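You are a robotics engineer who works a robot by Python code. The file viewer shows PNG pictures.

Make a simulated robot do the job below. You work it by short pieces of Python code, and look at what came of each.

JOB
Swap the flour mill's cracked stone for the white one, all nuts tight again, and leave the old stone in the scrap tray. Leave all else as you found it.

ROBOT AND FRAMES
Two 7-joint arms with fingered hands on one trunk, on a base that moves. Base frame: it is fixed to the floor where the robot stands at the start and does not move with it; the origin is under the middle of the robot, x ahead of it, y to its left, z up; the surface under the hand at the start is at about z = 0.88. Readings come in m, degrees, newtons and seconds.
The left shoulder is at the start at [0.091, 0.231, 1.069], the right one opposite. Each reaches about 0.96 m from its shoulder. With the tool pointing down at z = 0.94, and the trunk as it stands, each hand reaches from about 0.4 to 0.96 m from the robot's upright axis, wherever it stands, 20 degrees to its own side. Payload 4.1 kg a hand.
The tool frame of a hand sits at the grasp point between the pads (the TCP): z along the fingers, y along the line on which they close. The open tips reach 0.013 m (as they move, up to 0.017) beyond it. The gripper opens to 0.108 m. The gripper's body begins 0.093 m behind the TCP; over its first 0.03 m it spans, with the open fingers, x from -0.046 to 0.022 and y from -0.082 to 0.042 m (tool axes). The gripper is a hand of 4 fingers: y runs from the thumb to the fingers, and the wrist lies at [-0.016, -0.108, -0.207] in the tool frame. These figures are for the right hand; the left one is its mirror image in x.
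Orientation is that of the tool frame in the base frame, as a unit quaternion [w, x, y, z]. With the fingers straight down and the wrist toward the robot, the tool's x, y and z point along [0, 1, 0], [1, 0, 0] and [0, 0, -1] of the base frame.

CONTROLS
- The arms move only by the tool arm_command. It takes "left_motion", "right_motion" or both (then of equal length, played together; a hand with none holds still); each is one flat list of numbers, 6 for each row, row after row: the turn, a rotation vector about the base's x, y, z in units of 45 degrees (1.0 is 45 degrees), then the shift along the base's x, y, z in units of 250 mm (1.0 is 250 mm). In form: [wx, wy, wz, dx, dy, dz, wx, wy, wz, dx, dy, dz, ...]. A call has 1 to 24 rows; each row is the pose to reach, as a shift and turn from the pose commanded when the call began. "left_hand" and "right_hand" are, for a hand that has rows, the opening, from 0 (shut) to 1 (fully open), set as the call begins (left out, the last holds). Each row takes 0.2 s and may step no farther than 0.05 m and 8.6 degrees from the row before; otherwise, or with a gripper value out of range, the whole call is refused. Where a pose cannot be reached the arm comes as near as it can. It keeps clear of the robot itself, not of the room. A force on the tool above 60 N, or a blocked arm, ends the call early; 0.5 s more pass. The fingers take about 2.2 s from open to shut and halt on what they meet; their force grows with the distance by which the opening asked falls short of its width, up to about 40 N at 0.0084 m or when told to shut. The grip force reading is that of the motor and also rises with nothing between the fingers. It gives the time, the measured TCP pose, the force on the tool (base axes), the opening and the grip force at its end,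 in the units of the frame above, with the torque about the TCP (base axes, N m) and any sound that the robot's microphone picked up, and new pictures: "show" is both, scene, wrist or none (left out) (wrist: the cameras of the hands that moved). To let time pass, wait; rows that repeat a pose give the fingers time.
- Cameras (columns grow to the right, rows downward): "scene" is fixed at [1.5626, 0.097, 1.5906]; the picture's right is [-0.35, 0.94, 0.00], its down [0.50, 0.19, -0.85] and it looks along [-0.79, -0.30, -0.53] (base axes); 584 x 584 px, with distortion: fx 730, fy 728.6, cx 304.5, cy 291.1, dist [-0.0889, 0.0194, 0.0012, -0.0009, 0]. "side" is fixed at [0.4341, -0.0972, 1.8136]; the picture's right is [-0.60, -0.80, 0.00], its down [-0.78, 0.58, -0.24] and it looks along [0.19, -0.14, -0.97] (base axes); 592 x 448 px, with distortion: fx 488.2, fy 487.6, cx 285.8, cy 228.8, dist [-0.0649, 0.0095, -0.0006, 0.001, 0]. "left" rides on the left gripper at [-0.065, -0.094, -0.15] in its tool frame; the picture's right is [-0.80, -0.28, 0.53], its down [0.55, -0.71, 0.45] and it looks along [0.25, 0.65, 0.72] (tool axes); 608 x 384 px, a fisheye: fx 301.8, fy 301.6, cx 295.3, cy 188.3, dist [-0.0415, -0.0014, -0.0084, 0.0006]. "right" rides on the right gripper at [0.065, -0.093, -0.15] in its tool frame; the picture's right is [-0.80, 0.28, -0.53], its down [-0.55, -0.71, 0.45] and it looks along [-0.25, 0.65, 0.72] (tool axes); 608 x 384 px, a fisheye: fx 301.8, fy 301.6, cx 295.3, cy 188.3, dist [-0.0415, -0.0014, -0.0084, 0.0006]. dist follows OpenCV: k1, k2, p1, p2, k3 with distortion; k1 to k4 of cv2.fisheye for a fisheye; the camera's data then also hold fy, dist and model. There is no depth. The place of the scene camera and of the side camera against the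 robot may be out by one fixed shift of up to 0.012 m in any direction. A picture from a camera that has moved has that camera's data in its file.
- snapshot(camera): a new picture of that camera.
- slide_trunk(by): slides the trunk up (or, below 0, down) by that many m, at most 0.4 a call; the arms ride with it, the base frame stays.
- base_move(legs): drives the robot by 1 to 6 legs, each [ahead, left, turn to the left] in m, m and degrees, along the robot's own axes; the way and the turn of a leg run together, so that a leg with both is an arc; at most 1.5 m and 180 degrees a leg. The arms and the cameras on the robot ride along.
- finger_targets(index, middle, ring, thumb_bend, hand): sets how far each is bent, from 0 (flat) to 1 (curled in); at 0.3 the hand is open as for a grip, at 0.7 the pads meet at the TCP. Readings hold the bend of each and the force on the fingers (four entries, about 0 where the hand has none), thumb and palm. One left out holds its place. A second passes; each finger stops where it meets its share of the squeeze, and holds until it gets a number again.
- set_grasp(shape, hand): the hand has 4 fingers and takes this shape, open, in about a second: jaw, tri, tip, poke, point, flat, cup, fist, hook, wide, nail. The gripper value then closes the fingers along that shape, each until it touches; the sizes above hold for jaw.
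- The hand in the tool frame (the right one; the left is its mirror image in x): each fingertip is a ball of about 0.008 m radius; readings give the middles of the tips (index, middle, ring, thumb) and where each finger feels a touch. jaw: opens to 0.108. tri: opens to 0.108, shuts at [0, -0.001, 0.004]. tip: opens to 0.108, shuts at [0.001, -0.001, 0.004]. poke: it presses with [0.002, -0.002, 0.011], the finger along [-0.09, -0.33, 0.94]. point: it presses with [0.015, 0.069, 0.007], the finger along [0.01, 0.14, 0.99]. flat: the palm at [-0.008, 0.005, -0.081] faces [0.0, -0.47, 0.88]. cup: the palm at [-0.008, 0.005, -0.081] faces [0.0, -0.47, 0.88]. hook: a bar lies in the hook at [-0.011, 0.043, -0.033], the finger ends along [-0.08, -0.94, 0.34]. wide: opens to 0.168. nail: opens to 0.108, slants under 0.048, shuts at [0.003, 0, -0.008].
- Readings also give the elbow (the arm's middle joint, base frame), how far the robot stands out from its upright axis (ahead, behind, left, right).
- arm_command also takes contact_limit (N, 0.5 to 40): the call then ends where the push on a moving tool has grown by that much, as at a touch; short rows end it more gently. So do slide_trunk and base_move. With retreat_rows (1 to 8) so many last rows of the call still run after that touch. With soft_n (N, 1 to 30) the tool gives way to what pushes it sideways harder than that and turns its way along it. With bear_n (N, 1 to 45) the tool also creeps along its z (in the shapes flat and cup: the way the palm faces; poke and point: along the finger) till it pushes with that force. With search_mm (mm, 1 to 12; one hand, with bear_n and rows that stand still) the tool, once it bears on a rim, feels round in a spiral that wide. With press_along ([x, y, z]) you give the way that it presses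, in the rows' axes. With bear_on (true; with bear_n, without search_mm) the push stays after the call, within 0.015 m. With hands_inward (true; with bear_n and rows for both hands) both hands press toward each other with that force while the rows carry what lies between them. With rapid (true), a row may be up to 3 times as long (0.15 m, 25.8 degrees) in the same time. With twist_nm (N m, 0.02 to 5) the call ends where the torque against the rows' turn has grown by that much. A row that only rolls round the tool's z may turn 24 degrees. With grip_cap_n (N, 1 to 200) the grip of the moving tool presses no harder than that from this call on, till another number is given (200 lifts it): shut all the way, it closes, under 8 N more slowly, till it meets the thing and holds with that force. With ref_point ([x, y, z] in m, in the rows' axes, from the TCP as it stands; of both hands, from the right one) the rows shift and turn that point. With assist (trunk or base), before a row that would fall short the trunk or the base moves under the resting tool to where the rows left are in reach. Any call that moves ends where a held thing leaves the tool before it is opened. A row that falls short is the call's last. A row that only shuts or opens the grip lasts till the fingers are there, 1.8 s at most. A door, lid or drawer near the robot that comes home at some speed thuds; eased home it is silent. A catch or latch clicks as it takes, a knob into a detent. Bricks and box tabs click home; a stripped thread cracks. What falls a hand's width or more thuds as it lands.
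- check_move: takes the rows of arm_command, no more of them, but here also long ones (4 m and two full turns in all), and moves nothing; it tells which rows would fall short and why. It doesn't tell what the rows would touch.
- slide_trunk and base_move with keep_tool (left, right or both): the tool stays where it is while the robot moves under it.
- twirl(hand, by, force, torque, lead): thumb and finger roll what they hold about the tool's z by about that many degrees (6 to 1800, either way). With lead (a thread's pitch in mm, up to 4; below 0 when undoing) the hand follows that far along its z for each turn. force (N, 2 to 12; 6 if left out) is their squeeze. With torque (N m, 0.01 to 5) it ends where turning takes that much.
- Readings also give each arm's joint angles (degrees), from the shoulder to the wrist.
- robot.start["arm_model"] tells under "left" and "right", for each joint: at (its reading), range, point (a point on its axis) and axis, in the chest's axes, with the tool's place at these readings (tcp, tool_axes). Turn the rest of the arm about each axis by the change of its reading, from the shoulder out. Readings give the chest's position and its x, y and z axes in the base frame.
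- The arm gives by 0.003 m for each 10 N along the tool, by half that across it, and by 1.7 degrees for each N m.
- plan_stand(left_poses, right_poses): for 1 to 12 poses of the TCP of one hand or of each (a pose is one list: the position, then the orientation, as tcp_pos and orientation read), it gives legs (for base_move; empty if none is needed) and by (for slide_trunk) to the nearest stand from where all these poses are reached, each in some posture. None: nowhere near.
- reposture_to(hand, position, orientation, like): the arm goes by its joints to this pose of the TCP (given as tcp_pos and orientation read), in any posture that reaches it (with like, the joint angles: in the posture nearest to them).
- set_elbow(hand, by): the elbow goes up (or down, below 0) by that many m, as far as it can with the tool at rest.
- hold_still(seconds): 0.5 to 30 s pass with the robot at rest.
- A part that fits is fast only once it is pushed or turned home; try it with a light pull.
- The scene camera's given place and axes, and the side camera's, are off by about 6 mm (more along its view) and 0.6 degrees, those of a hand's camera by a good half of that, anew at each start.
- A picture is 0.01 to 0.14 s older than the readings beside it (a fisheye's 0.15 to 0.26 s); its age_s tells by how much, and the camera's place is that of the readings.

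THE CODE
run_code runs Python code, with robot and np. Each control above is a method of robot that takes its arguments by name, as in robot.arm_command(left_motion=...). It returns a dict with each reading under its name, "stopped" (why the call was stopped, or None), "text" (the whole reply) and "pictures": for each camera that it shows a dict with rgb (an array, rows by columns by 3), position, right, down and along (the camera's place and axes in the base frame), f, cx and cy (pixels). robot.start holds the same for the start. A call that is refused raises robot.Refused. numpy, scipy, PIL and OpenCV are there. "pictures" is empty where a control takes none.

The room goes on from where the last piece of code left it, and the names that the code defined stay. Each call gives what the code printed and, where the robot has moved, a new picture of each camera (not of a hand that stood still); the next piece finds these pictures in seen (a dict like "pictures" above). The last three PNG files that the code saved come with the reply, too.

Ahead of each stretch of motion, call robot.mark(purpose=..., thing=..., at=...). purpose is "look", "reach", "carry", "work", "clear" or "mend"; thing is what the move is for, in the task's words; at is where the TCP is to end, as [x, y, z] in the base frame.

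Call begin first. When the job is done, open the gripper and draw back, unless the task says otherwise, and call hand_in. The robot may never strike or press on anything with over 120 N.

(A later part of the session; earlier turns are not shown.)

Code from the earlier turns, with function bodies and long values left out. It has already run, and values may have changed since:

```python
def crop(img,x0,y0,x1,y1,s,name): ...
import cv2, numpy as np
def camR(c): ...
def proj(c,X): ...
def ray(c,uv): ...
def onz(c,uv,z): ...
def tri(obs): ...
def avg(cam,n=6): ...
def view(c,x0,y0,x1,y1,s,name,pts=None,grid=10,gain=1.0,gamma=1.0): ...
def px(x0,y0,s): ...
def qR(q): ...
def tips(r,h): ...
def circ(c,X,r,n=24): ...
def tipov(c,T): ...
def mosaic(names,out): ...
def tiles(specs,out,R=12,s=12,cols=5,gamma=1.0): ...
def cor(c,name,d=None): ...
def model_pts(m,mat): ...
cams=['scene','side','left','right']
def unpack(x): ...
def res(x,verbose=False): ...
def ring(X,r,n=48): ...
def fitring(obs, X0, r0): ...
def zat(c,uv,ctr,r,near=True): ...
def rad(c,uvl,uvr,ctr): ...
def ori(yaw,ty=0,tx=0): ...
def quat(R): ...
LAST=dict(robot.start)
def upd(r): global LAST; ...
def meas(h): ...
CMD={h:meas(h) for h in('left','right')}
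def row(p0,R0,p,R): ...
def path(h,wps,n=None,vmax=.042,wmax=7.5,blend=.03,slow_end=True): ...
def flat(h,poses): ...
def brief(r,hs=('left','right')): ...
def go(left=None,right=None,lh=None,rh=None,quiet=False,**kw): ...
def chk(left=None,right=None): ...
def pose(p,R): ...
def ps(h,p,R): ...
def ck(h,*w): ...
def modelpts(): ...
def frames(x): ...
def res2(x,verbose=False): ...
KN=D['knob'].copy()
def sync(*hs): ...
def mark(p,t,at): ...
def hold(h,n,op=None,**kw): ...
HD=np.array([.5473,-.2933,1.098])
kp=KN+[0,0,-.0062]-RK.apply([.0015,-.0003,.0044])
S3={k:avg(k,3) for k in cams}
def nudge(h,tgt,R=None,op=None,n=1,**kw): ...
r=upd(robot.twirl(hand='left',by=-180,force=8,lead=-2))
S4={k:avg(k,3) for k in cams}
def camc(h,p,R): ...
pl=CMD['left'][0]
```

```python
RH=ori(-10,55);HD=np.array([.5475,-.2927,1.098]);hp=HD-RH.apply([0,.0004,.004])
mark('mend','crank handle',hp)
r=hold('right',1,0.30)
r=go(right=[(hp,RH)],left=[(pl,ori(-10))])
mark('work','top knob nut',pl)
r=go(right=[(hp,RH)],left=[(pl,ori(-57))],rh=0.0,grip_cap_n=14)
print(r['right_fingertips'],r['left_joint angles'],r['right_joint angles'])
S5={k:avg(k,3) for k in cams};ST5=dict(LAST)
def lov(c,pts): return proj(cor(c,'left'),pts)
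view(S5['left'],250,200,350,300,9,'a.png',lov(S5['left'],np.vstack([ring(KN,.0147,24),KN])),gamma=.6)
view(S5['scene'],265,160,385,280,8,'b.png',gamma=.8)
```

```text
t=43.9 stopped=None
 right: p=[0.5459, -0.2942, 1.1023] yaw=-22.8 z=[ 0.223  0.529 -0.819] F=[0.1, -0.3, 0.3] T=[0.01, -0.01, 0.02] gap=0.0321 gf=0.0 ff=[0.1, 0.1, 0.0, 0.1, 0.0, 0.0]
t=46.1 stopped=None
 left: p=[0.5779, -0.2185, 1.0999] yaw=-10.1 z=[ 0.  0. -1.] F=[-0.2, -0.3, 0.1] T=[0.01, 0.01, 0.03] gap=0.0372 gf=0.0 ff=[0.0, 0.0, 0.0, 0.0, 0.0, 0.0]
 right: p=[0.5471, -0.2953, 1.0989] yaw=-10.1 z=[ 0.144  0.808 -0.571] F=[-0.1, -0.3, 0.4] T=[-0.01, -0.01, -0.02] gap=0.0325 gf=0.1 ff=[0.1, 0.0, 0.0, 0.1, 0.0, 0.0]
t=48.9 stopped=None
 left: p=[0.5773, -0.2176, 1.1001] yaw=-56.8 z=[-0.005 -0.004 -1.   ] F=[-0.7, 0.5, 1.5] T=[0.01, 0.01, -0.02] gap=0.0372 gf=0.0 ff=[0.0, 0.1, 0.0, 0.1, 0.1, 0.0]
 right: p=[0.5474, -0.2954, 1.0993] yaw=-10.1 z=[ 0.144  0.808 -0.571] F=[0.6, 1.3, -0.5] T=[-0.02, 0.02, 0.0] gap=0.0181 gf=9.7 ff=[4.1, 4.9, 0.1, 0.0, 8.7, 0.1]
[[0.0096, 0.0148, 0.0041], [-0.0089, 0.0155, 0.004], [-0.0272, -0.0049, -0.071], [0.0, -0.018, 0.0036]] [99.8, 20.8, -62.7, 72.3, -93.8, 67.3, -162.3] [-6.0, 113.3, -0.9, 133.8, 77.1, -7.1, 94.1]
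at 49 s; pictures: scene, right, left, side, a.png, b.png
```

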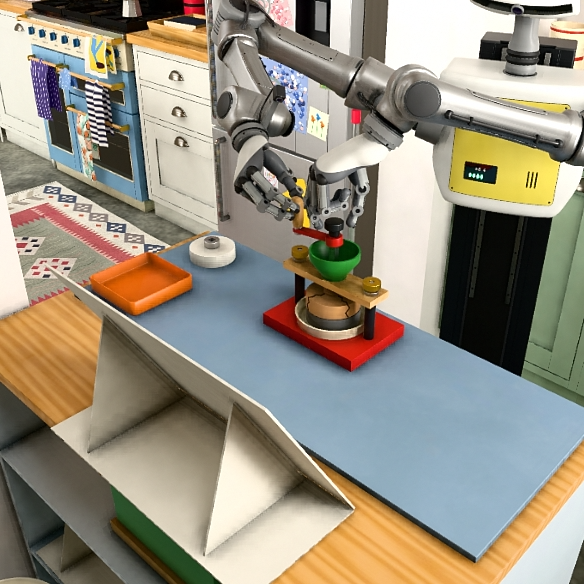

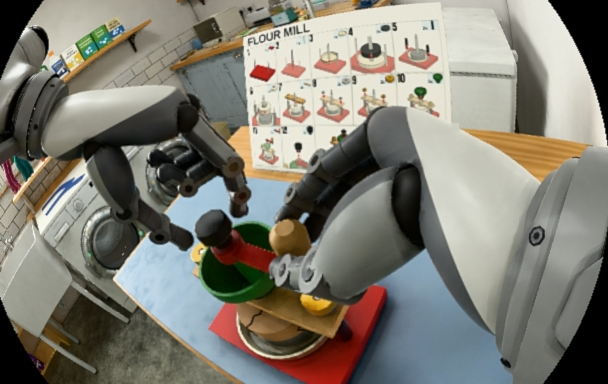

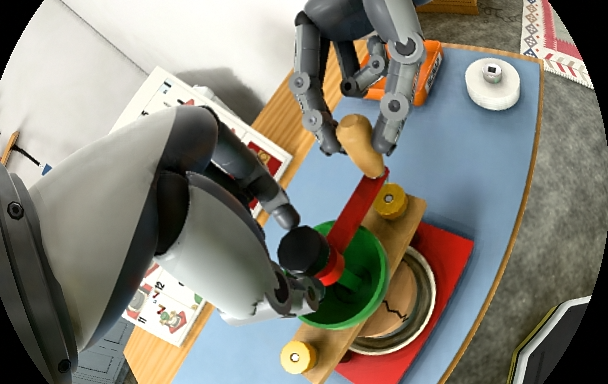

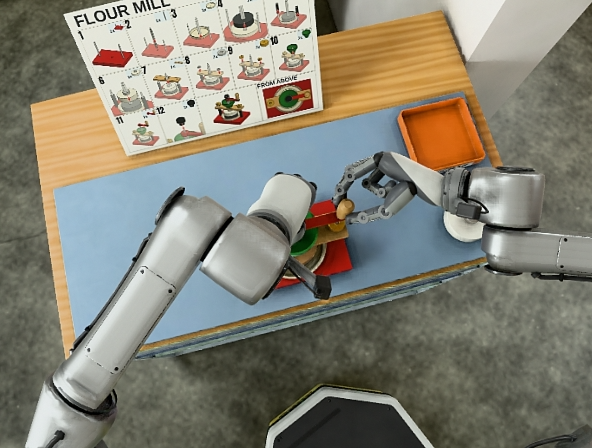

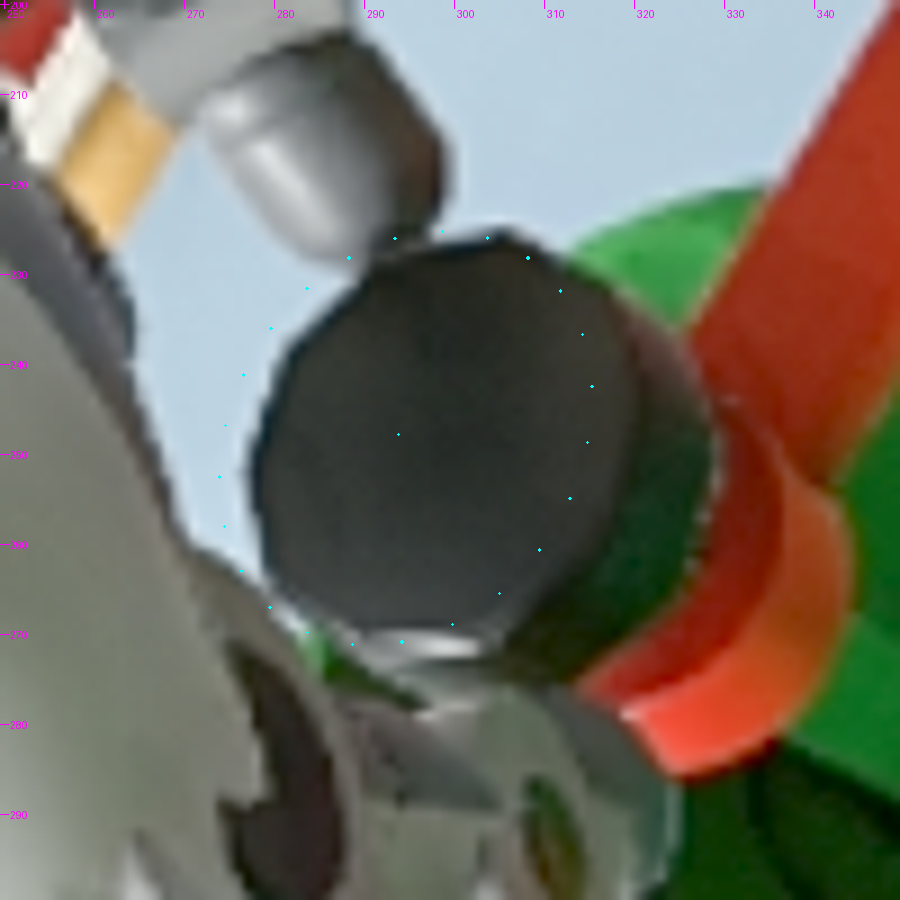

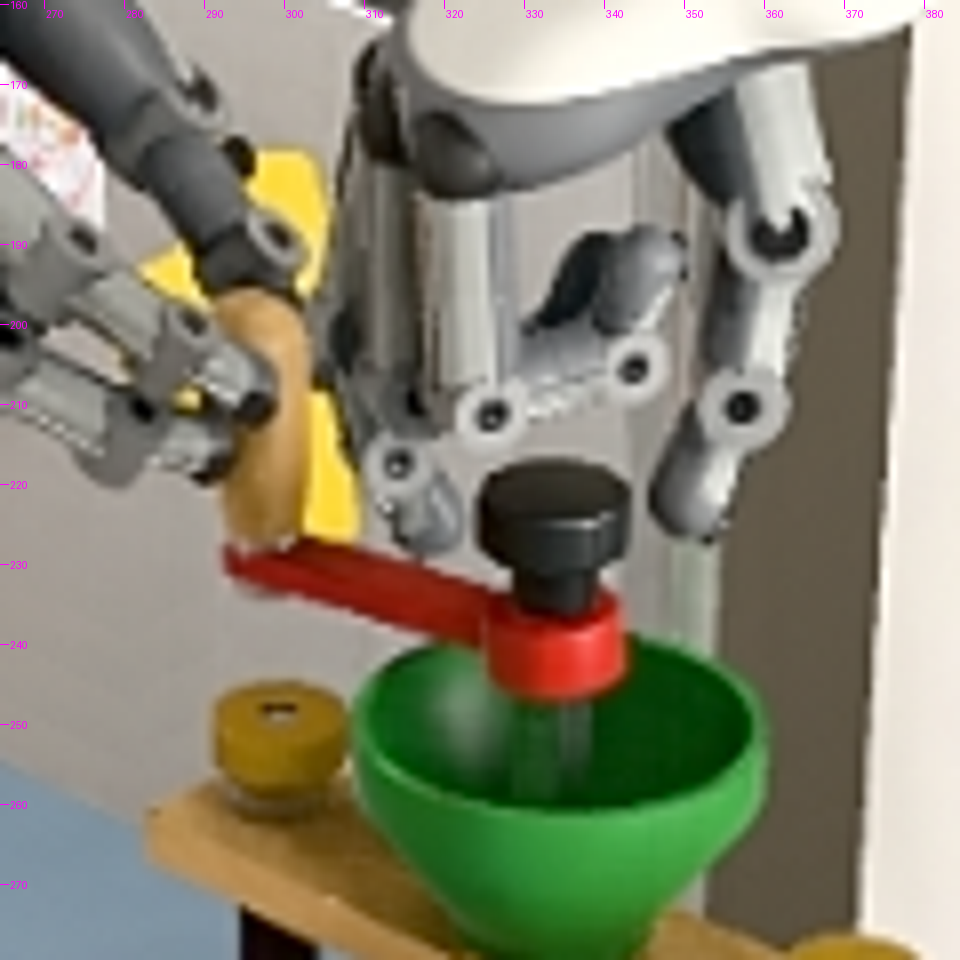

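```python
X,e=tri([(cor(S5['left'],'left'),px(250,200,9)(445,435)),(cor(S5['scene'],'scene'),px(265,160,8)(555,490))]);print(X,e)
AX=np.array([.5770,-.2180])  # between where it leans and the middle of its play
def axis_tcp(ax,z,R,h='left'): return np.array([ax[0],ax[1],z])-R.apply([.0012 if h=='left' else -.0012,0,.0035])
R=ori(-57);tp=axis_tcp(AX,X[2]-.0062,R);print(tp)
r=nudge('left',tp,R)
r=hold('left',1,0.0,grip_cap_n=18)
print(r['left_fingertips'])
for y in (-53,-49,-45):
    R=ori(y);r=go(left=[(axis_tcp(AX,X[2]-.0062,R),R)],twist_nm=.6)
    print('  right',r['right_contact_force'],r['right_torque'])
```

```text
[ 0.5749 -0.2195  1.0986] [array([0.1, 0.2]), array([-0.1,  0. ])]
[ 0.576  -0.2187  1.0959]
t=49.8 stopped=None
 left: p=[0.577, -0.2194, 1.0955] yaw=-57.4 z=[ 0.001  0.002 -1.   ] F=[0.1, 0.0, 0.0] T=[0.0, 0.01, 0.0] gap=0.0372 gf=0.1 ff=[0.0, 0.1, 0.1, 0.0, 0.0, 0.1]
t=51.1 stopped=None
 left: p=[0.5769, -0.2193, 1.0952] yaw=-57.4 z=[ 0.001  0.002 -1.   ] F=[0.9, 0.5, 0.0] T=[0.04, 0.0, -0.01] gap=0.0275 gf=17.4 ff=[16.0, 0.0, 0.0, 0.0, 16.2, 0.1]
[[-0.0005, 0.0213, 0.004], [0.0093, -0.004, -0.0564], [0.0271, -0.0081, -0.0656], [0.0014, -0.0206, 0.0031]]
t=52.1 stopped=None
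 left: p=[0.5769, -0.2195, 1.0951] yaw=-53.4 z=[-0.002  0.006 -1.   ] F=[-0.4, 0.2, 0.9] T=[-0.01, 0.0, -0.01] gap=0.0272 gf=18.6 ff=[16.4, 0.0, 0.0, 0.0, 16.7, 0.1]
  right [0.3, 0.6, 0.3] [-0.03, 0.01, 0.01]
t=53.0 stopped=None
 left: p=[0.5775, -0.2198, 1.0953] yaw=-49.3 z=[-0.003  0.001 -1.   ] F=[-0.3, 0.8, -0.5] T=[0.03, 0.0, 0.0] gap=0.0272 gf=17.9 ff=[16.2, 0.0, 0.0, 0.0, 16.5, 0.1]
  right [0.3, 1.7, 0.2] [-0.03, 0.0, 0.0]
t=53.9 stopped=None
 left: p=[0.5774, -0.2198, 1.0947] yaw=-45.2 z=[ 0.003 -0.001 -1.   ] F=[0.7, 2.0, -0.3] T=[0.03, 0.03, -0.01] gap=0.0272 gf=17.9 ff=[15.4, 0.0, 0.1, 0.1, 16.6, 0.0]
  right [-0.9, -0.5, -0.9] [-0.03, 0.01, -0.03]
at 54 s; pictures: scene, left, side
```

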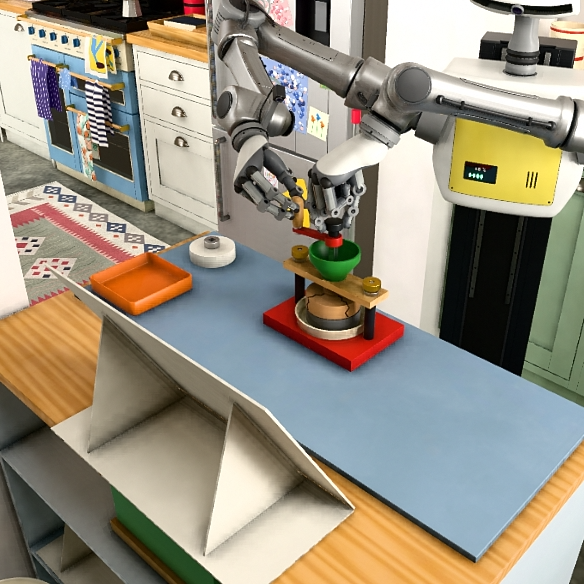

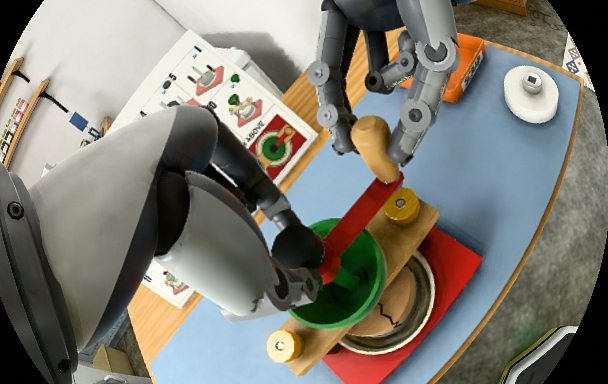

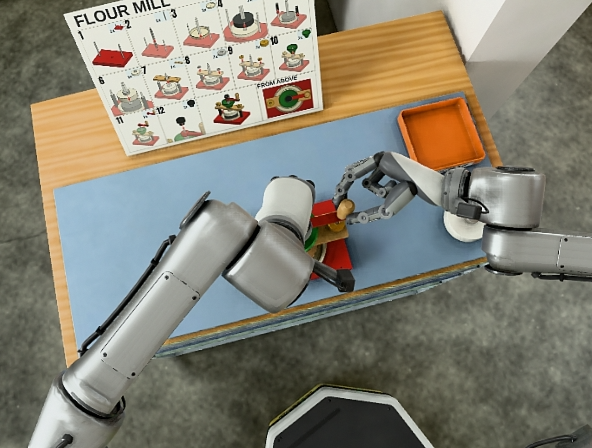

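```python
def tw(h,**kw):
    r=upd(robot.twirl(hand=h,**kw));sync(h);brief(r)
    t=r['text'].split('\n');i=[k for k,l in enumerate(t) if l.startswith('chest axes')][0]
    print('\n'.join([l for l in t[:i] if not l.startswith(('left_','right_','clock','trunk','robot x','stands','chest'))]+t[i+1:]));print(r[h+'_joint angles']);return r
mark('work','top knob nut',meas('left')[0]+[0,0,.004])
r=tw('left',by=-720,force=8,lead=-2)
S6={k:avg(k,3) for k in cams};ST6=dict(LAST)
view(S6['right'],160,170,320,310,7,'a.png',gamma=.7)
view(S6['scene'],265,160,385,280,8,'b.png',gamma=.8)
```

```text
t=119.0 stopped=None
 left: p=[0.5757, -0.2182, 1.0978] yaw=33.9 z=[ 0.01 -0.01 -1.  ] F=[0.4, 0.2, 0.6] T=[0.03, 0.0, -0.01] gap=0.0376 gf=0.0 ff=[0.0, 0.0, 0.0, 0.0, 0.1, 0.1]
 right: p=[0.5467, -0.2961, 1.0999] yaw=-10.0 z=[ 0.141  0.806 -0.574] F=[0.9, 1.4, 0.5] T=[-0.05, -0.03, 0.04] gap=0.0191 gf=10.2 ff=[4.0, 5.2, 0.0, 0.0, 7.8, 0.0]
fingers rolled: -380.0
strokes: 6
[121.2, 4.8, -83.1, 54.5, -95.4, 99.8, -75.7]
at 119 s; pictures: scene, left, side, a.png, b.png
```

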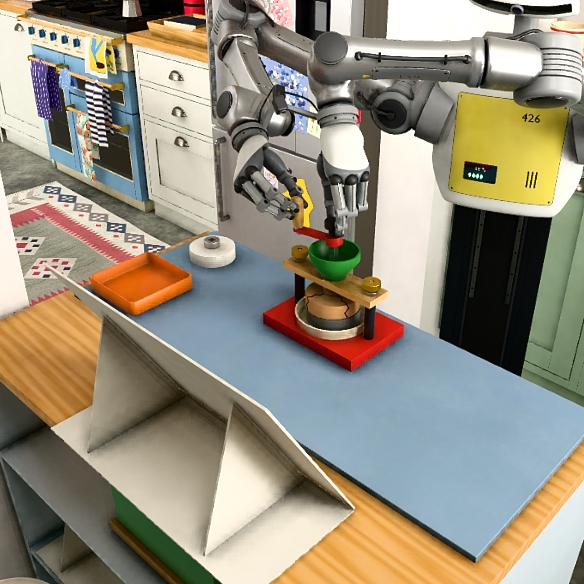

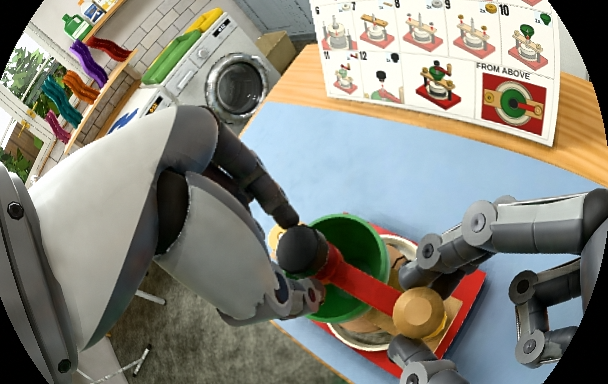

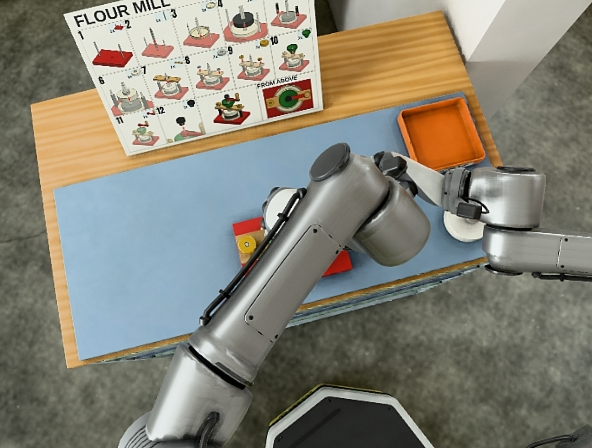

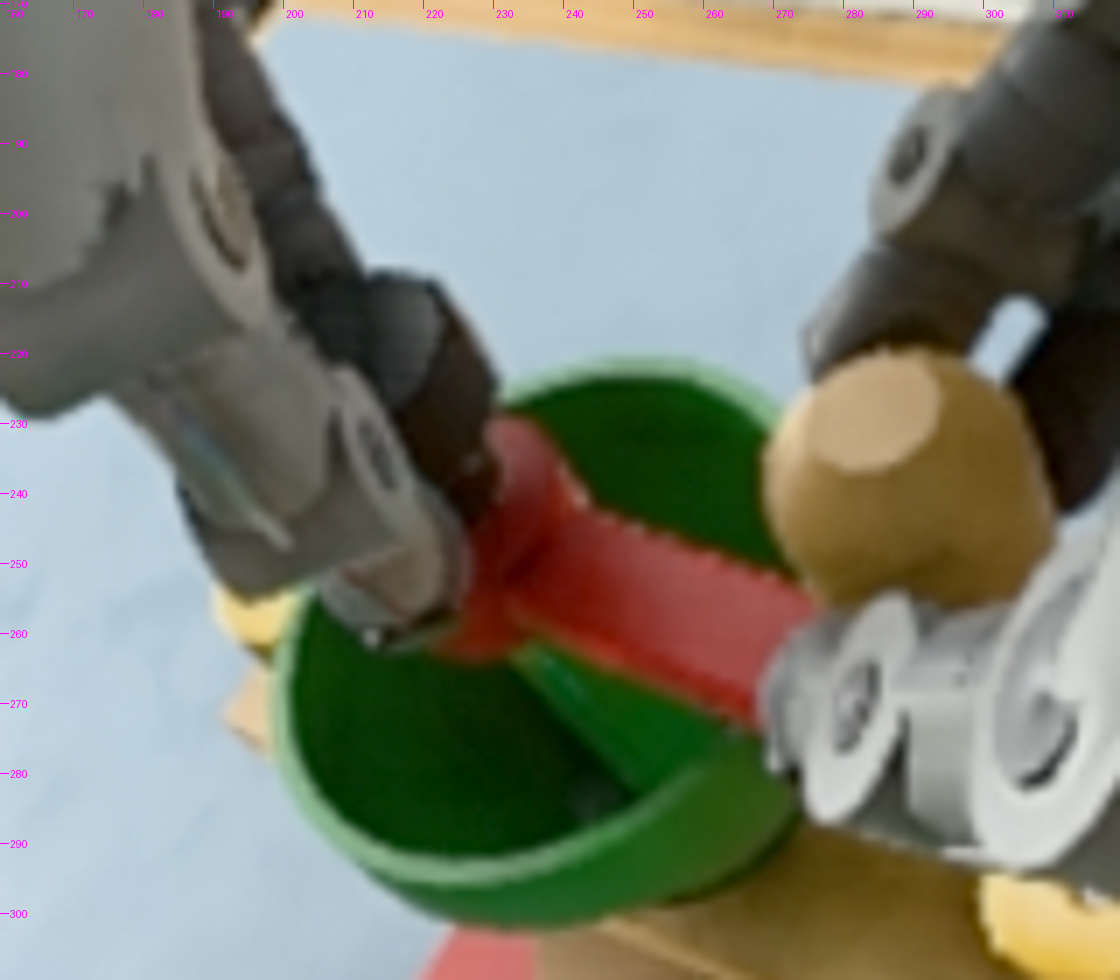

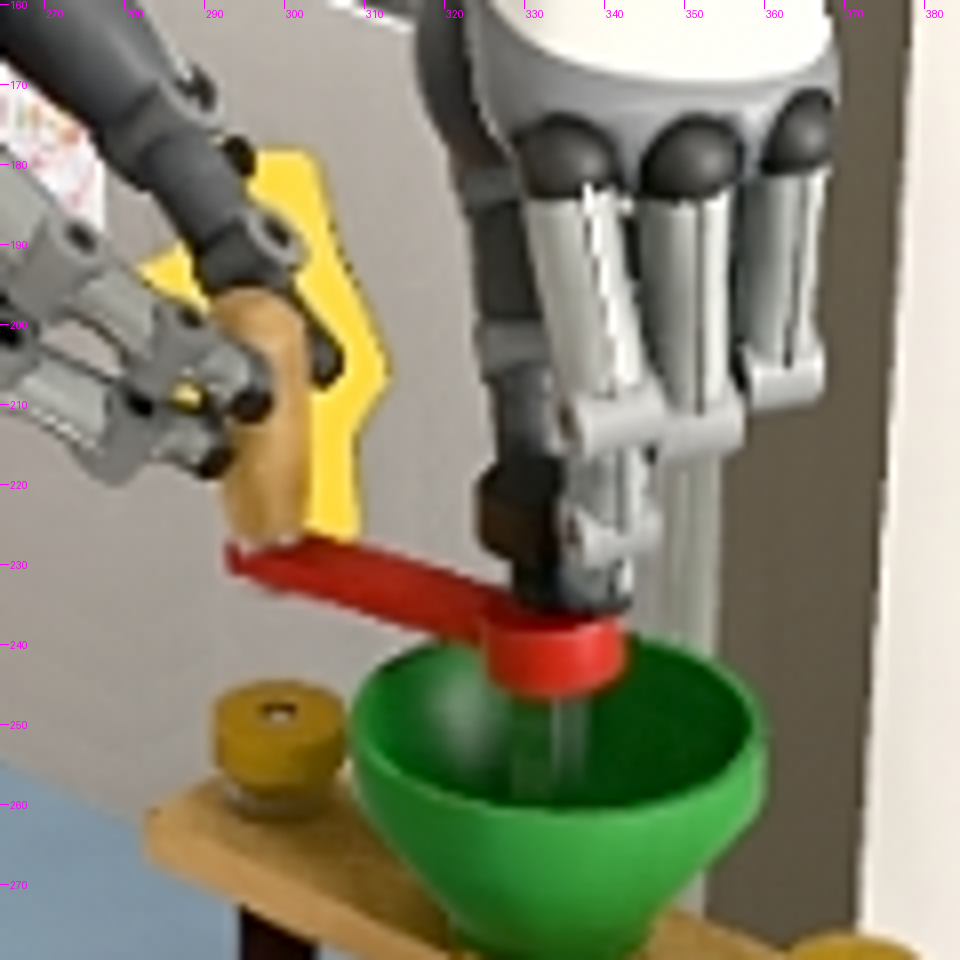

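```python
view(S5['right'],185,200,255,270,10,'/tmp/p1.png',gamma=.55)
view(S6['right'],185,200,255,270,10,'/tmp/p2.png',gamma=.55)
mosaic(['/tmp/p1.png','/tmp/p2.png'],'a.png')
view(S6['left'],260,200,360,300,9,'b.png',lov(S6['left'],np.vstack([ring(KN,.0147,24),KN])),gamma=.55)
print(LAST['text'][-400:])
```

```text
121, 0.0027]]
right_joint angles: [-6.1, 113.3, -0.7, 133.8, 77.0, -7.2, 94.2]
right_elbow: [0.1027, -0.5924, 1.2928]
trunk travel left (down, up): [-0.651, 0.289]
robot x, y, heading: [0.0025, 0.0007, -0.1]
stands out: [0.626, 0.289, 0.314, 0.68]
chest position: [0.0034, -0.0035, 1.144]
chest axes: [[1.0, 0.0, -0.0036], [0.0, 1.0, 0.0028], [0.0036, -0.0028, 1.0]]
fingers rolled: -380.0
strokes: 6
at 119 s; pictures: p2.png, a.png, b.png
```

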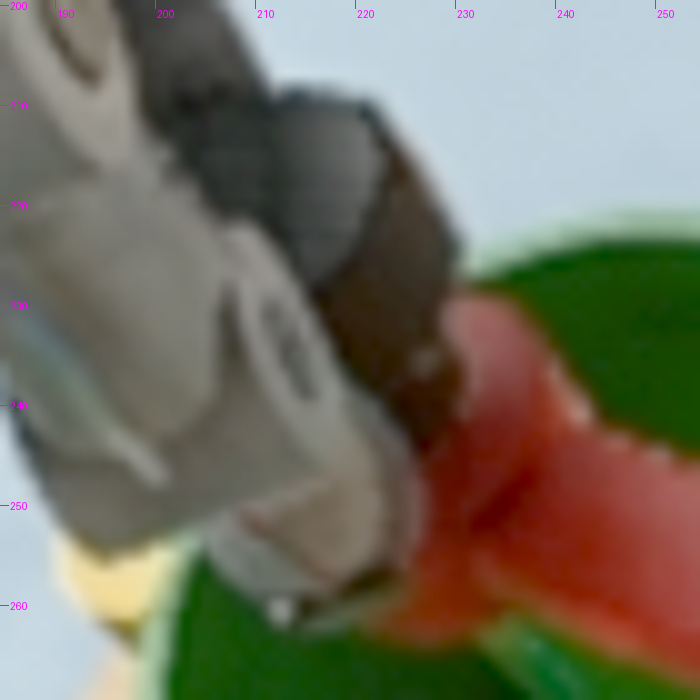

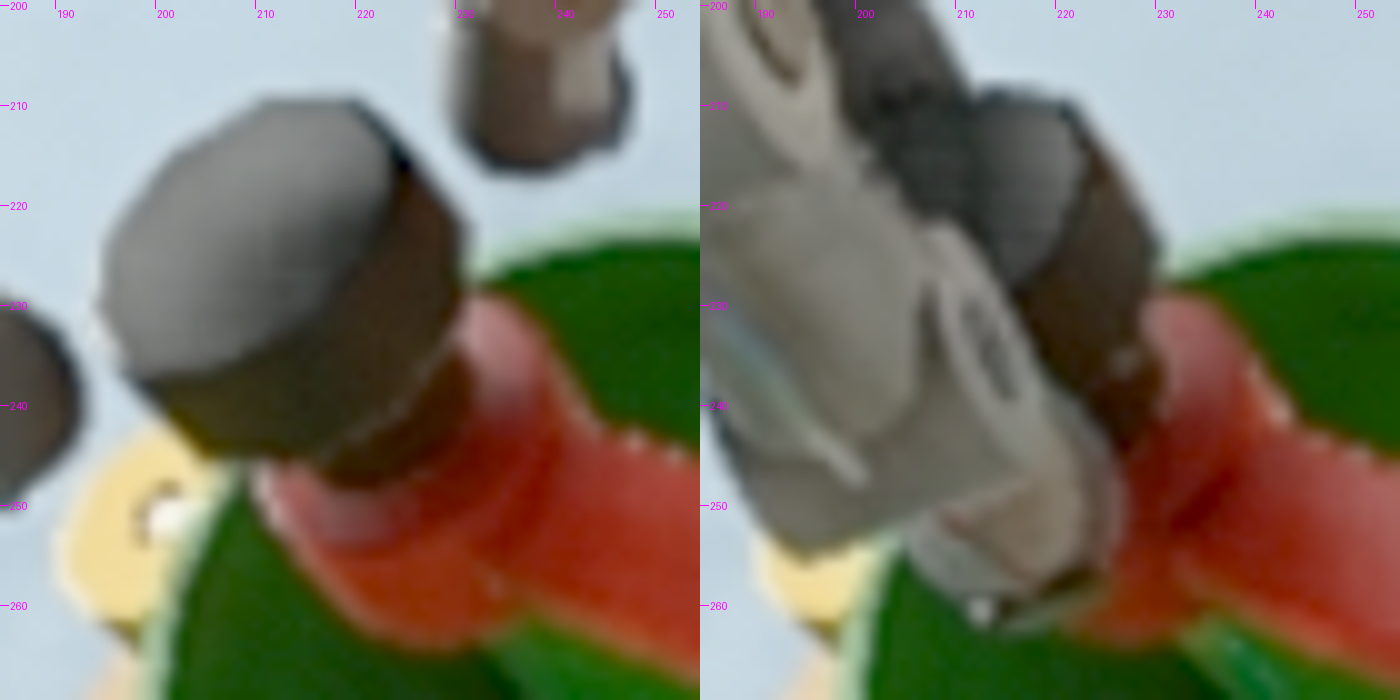

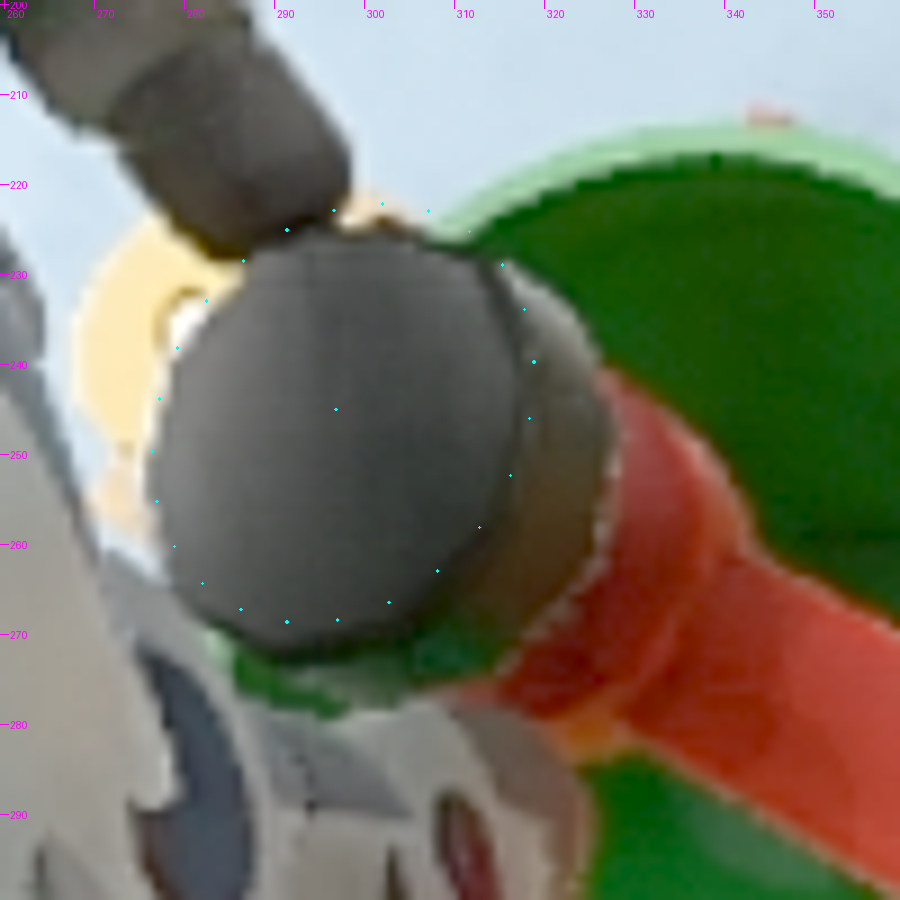

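```python
def rollrows(h,ax,z0,z1,y0,y1,step=12,pre=0,post=0):
    n=int(np.ceil(abs(y1-y0)/step))+1
    s=np.r_[np.zeros(pre),np.clip((np.arange(1,n+1)-.5)/(n-1),0,1),np.ones(post)]
    return [(axis_tcp(ax,z0+(z1-z0)*k,ori(y0+(y1-y0)*k),h),ori(y0+(y1-y0)*k)) for k in s]
def play(h,poses,op=None,quiet=False,**kw):
    a={h+'_motion':flat(h,poses)}
    if op is not None:a[h+'_hand']=op
    r=upd(robot.arm_command(**a,**kw))
    CMD[h]=meas(h) if (r['stopped'] or 'bear_n' in kw or 'soft_n' in kw) else poses[-1]
    if not quiet:
        brief(r,[h])
        if h+'_mean force' in r:print('   mean',r.get('left_mean force'),r.get('right_mean force'))
    return r
def yawof(h):
    y=meas(h)[1].apply([0,1,0]);return np.degrees(np.arctan2(y[1],y[0]))
AX=np.array([.5765,-.2185]);zk=1.0935
CMD['left']=(meas('left')[0],ori(yawof('left')))
r=play('left',rollrows('left',AX,zk,zk,yawof('left'),-57))
S7={k:avg(k,4) for k in cams};ST7=dict(LAST)
view(S5['right'],185,200,255,270,10,'/tmp/p1.png',gamma=.55)
view(S7['right'],185,200,255,270,10,'/tmp/p2.png',gamma=.55)
view(S5['scene'],318,210,353,250,20,'/tmp/p3.png',gamma=.55)
view(S7['scene'],318,210,353,250,20,'/tmp/p4.png',gamma=.55)
mosaic(['/tmp/p1.png','/tmp/p2.png'],'a.png');mosaic(['/tmp/p3.png','/tmp/p4.png'],'b.png')
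view(S4['left'],200,0,480,150,5,'c.png',grid=0)
```

```text
t=121.4 stopped=None
 left: p=[0.5752, -0.2187, 1.0963] yaw=-56.8 z=[-0.01  -0.009 -1.   ] F=[-0.4, -0.1, -0.4] T=[0.0, 0.0, -0.01] gap=0.0376 gf=0.0 ff=[0.1, 0.0, 0.0, 0.0, 0.1, 0.0]
at 121 s; pictures: scene, left, side, a.png, b.png, c.png
```

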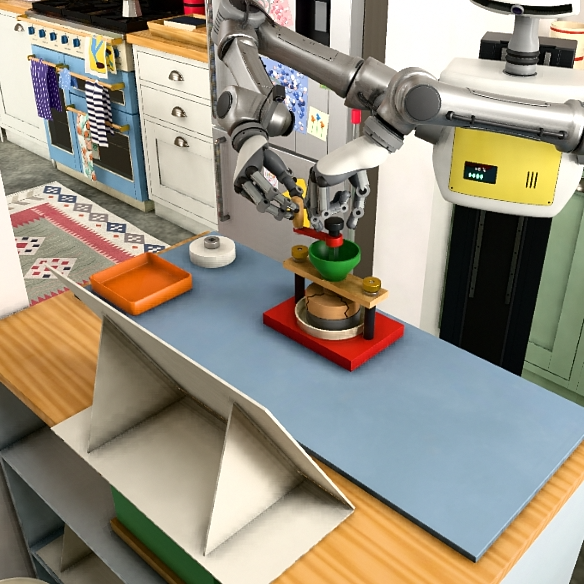

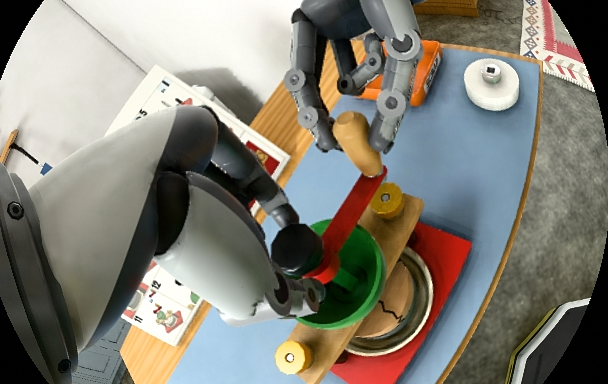

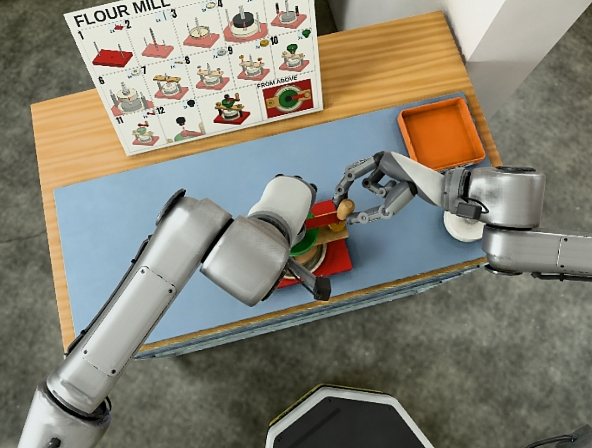

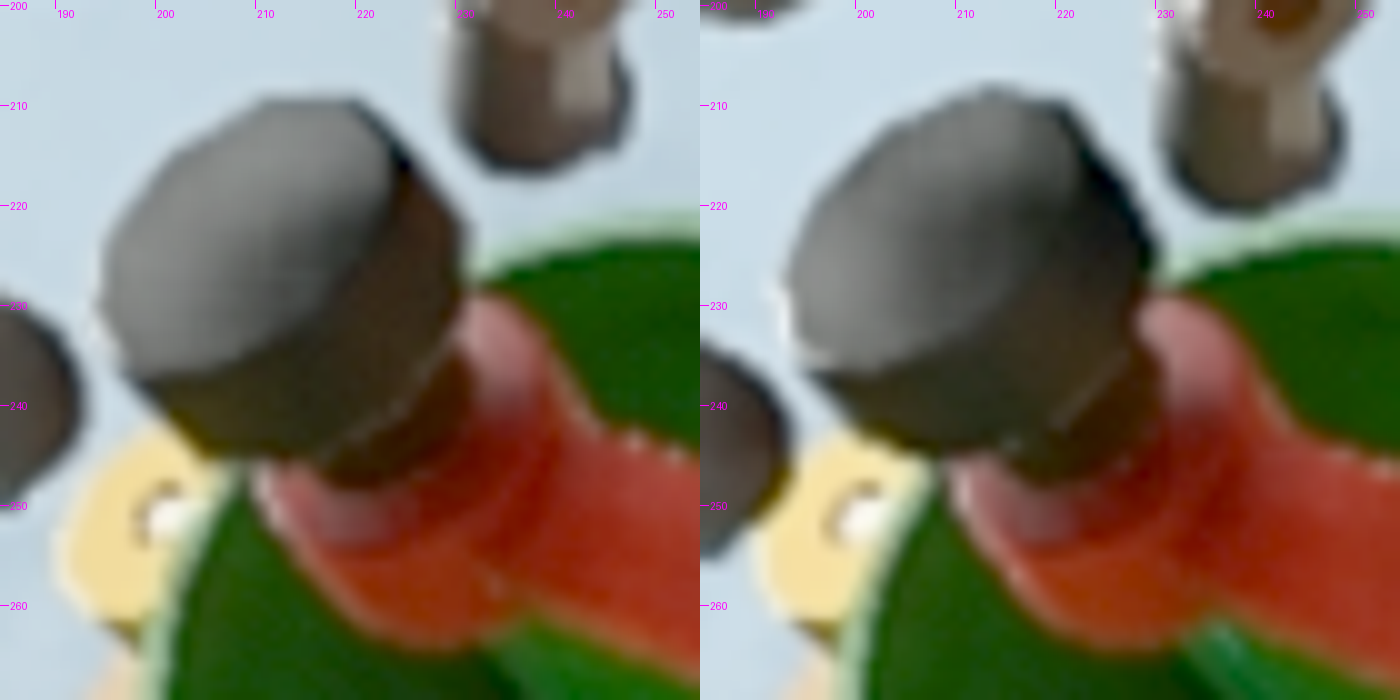

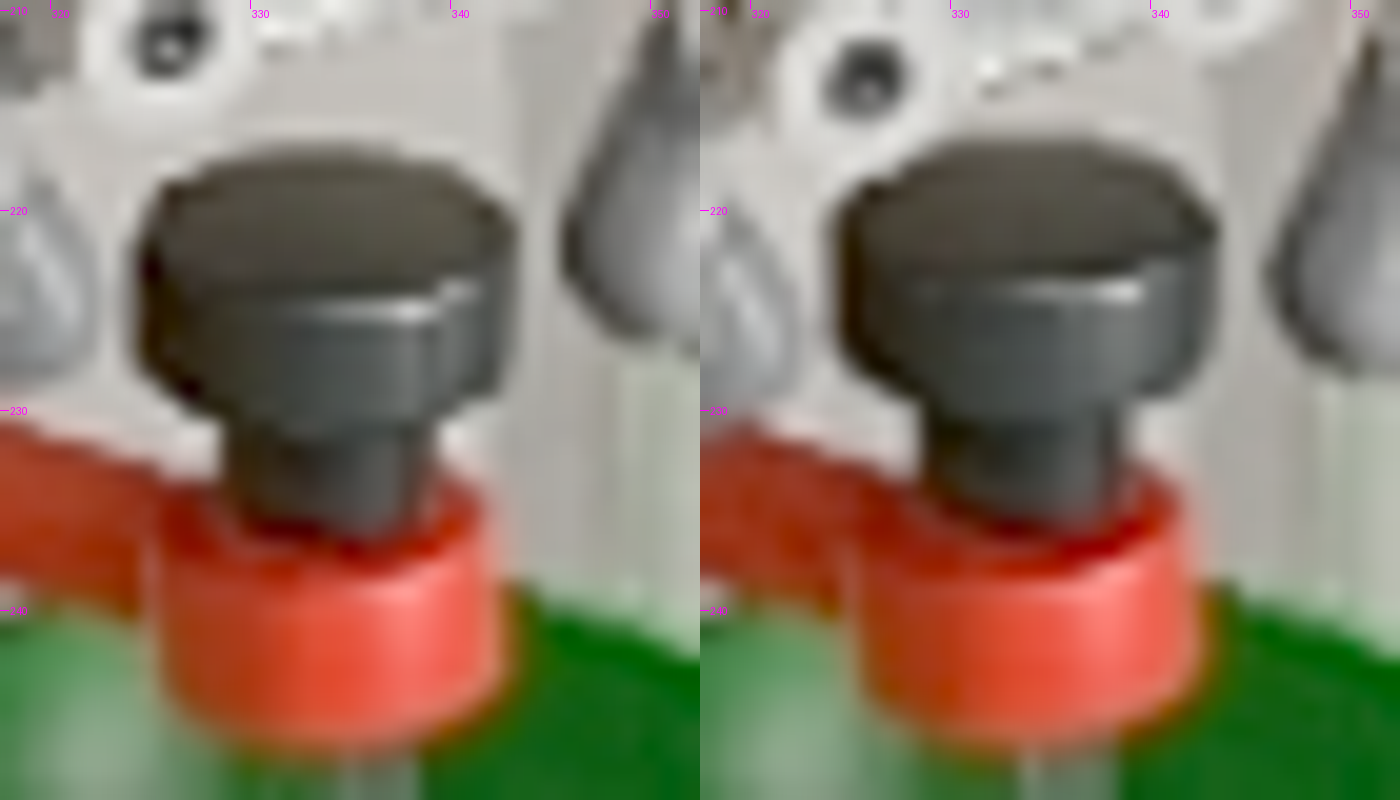

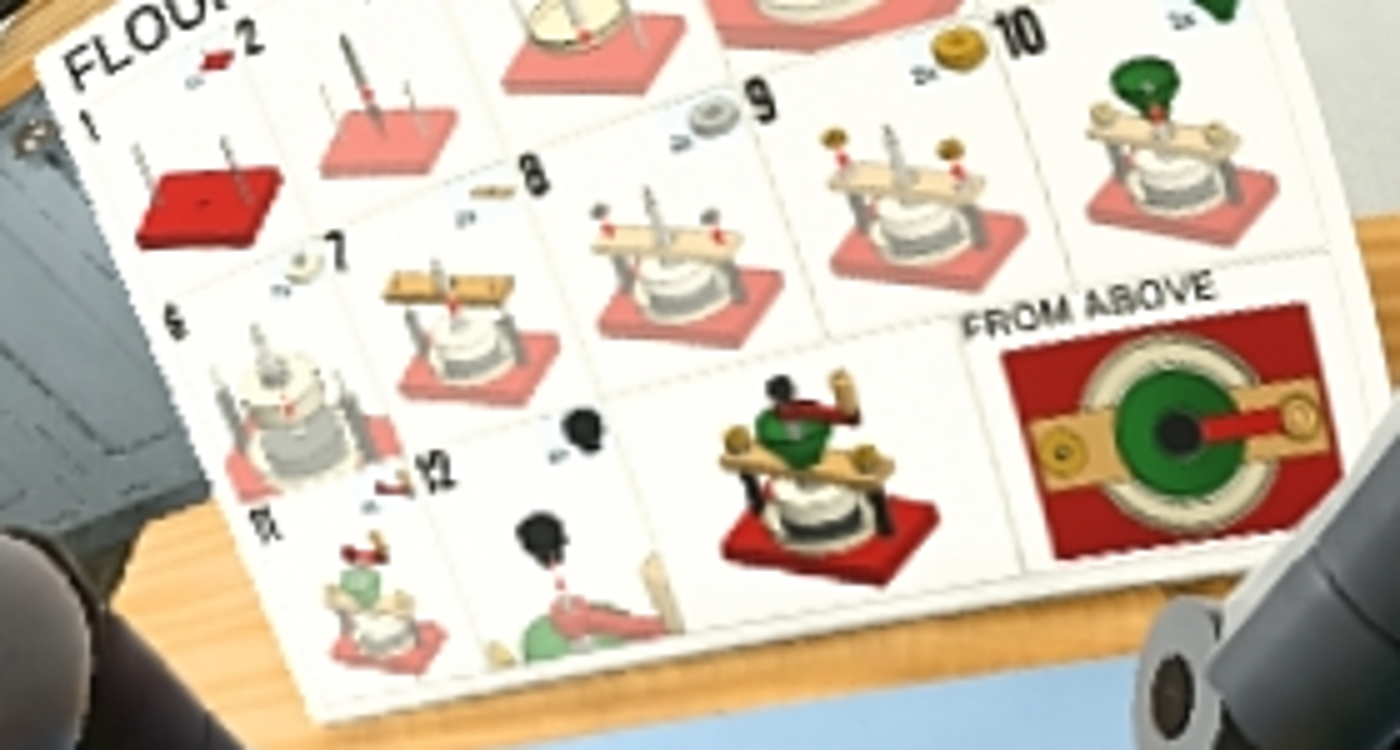

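```python
def stroke(h,ax,z,y0,y1,dz,cap=10,post=3,step=15,**kw):
    return play(h,rollrows(h,ax,z,z+dz,y0,y1,step=step,pre=1,post=post),op=0.0,grip_cap_n=cap,quiet=True,**kw)
def back(h,ax,z0,z1,y0,y1,op=.36,step=17):
    return play(h,rollrows(h,ax,z0,z1,y0,y1,step=step,pre=1),op=op,quiet=True)
def line(r,h): print(r['clock'],r['stopped'],r[h+'_tcp_pos'],round(yawof(h),1),'gap',r[h+'_finger_gap'],'ff',r[h+'_finger forces'][0],'mean',r.get(h+'_mean force'),'T',r[h+'_torque'],[v for k,v in r.items() if 'sound' in k])
zk=1.0945;TURN=572
r=stroke('left',AX,zk,-57,43,.0025);TURN+=100;line(r,'left');print(r['right_mean force'] if 'right_mean force' in r else r['text'])
view(avg('scene',3),300,195,370,260,12,'a.png',gamma=.6)
view(avg('right',3),185,200,255,270,10,'b.png',gamma=.55)
```

```text
124.9 None [0.5777, -0.2185, 1.0999] 42.6 gap 0.0251 ff 7.7 mean [-1.16, -1.06, -4.74] T [-0.01, -0.05, -0.01] []
[1.57, 1.38, -0.12]
at 125 s; pictures: scene, left, side, a.png, b.png
```

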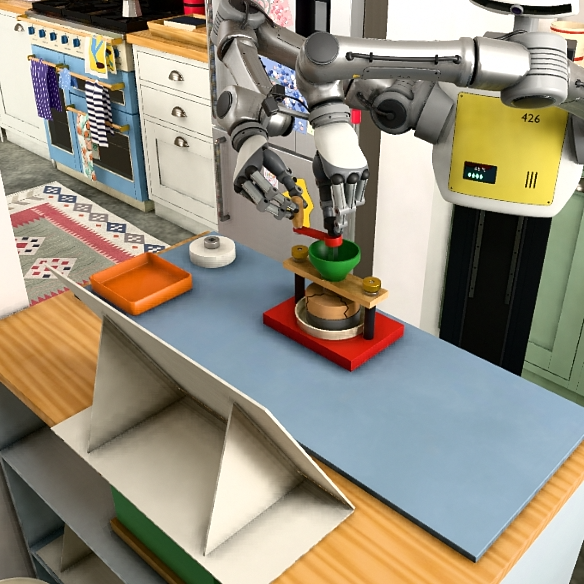

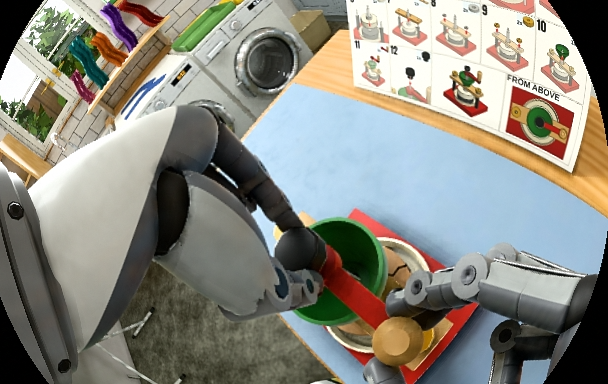

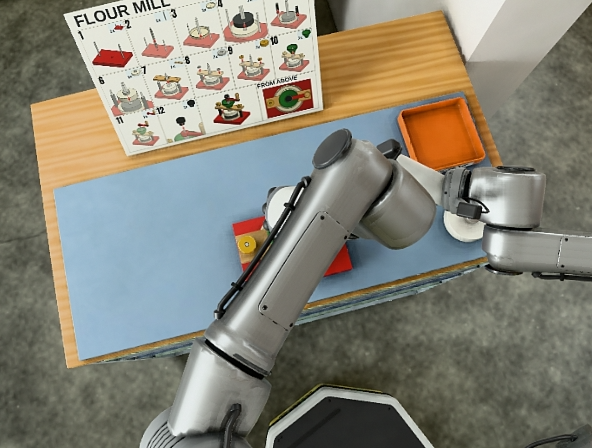

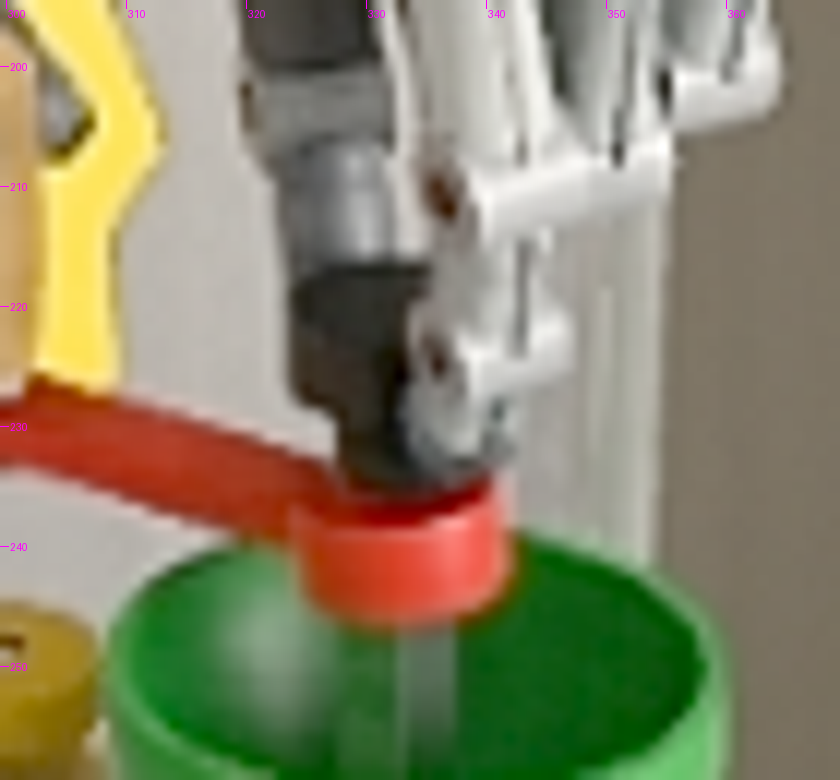

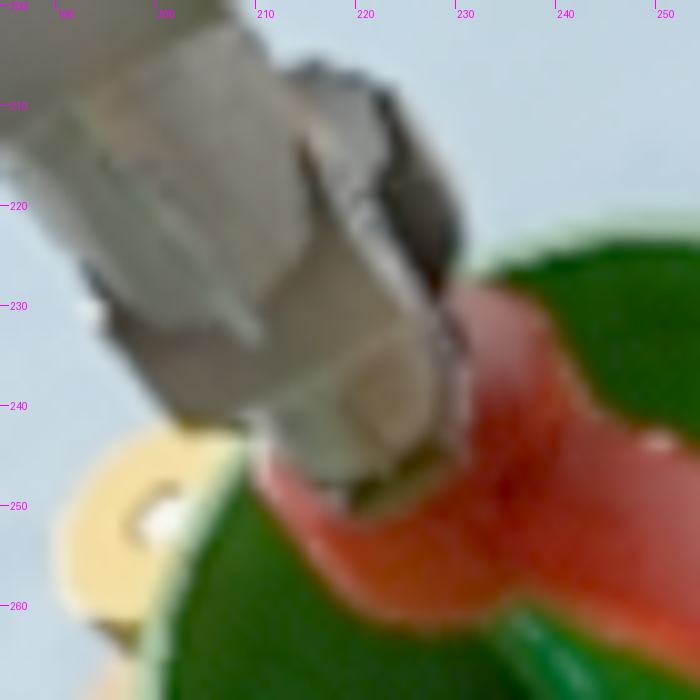

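```python
def undo(h,ax,z,y0,y1,nmax,pull=.002,pitch=.001,thr=1.0,op=.36,first_back=True,cap=10):
    tot=0
    for i in range(nmax):
        z+=pitch*abs(y1-y0)/360
        if first_back or i>0: back(h,ax,z+pull,z,y1,y0,op=op)
        r=stroke(h,ax,z,y0,y1,pull,cap=cap);tot+=abs(y1-y0);line(r,h)
        if r['stopped'] or r[h+'_mean force'][2]>-thr:break
    return z,tot,r
zk,t_,r=undo('left',AX,zk,-57,43,8);TURN+=t_;print(zk,TURN)
view(avg('scene',3),300,195,370,260,12,'a.png',gamma=.6)
view(avg('right',3),185,195,255,265,10,'b.png',gamma=.55)
```

```text
132.6 None [0.5778, -0.2189, 1.0994] 43.0 gap 0.0257 ff 7.7 mean [-0.75, -1.89, 0.06] T [-0.03, 0.0, 0.01] []
1.0947777777777778 772
at 133 s; pictures: scene, side, a.png, b.png
```

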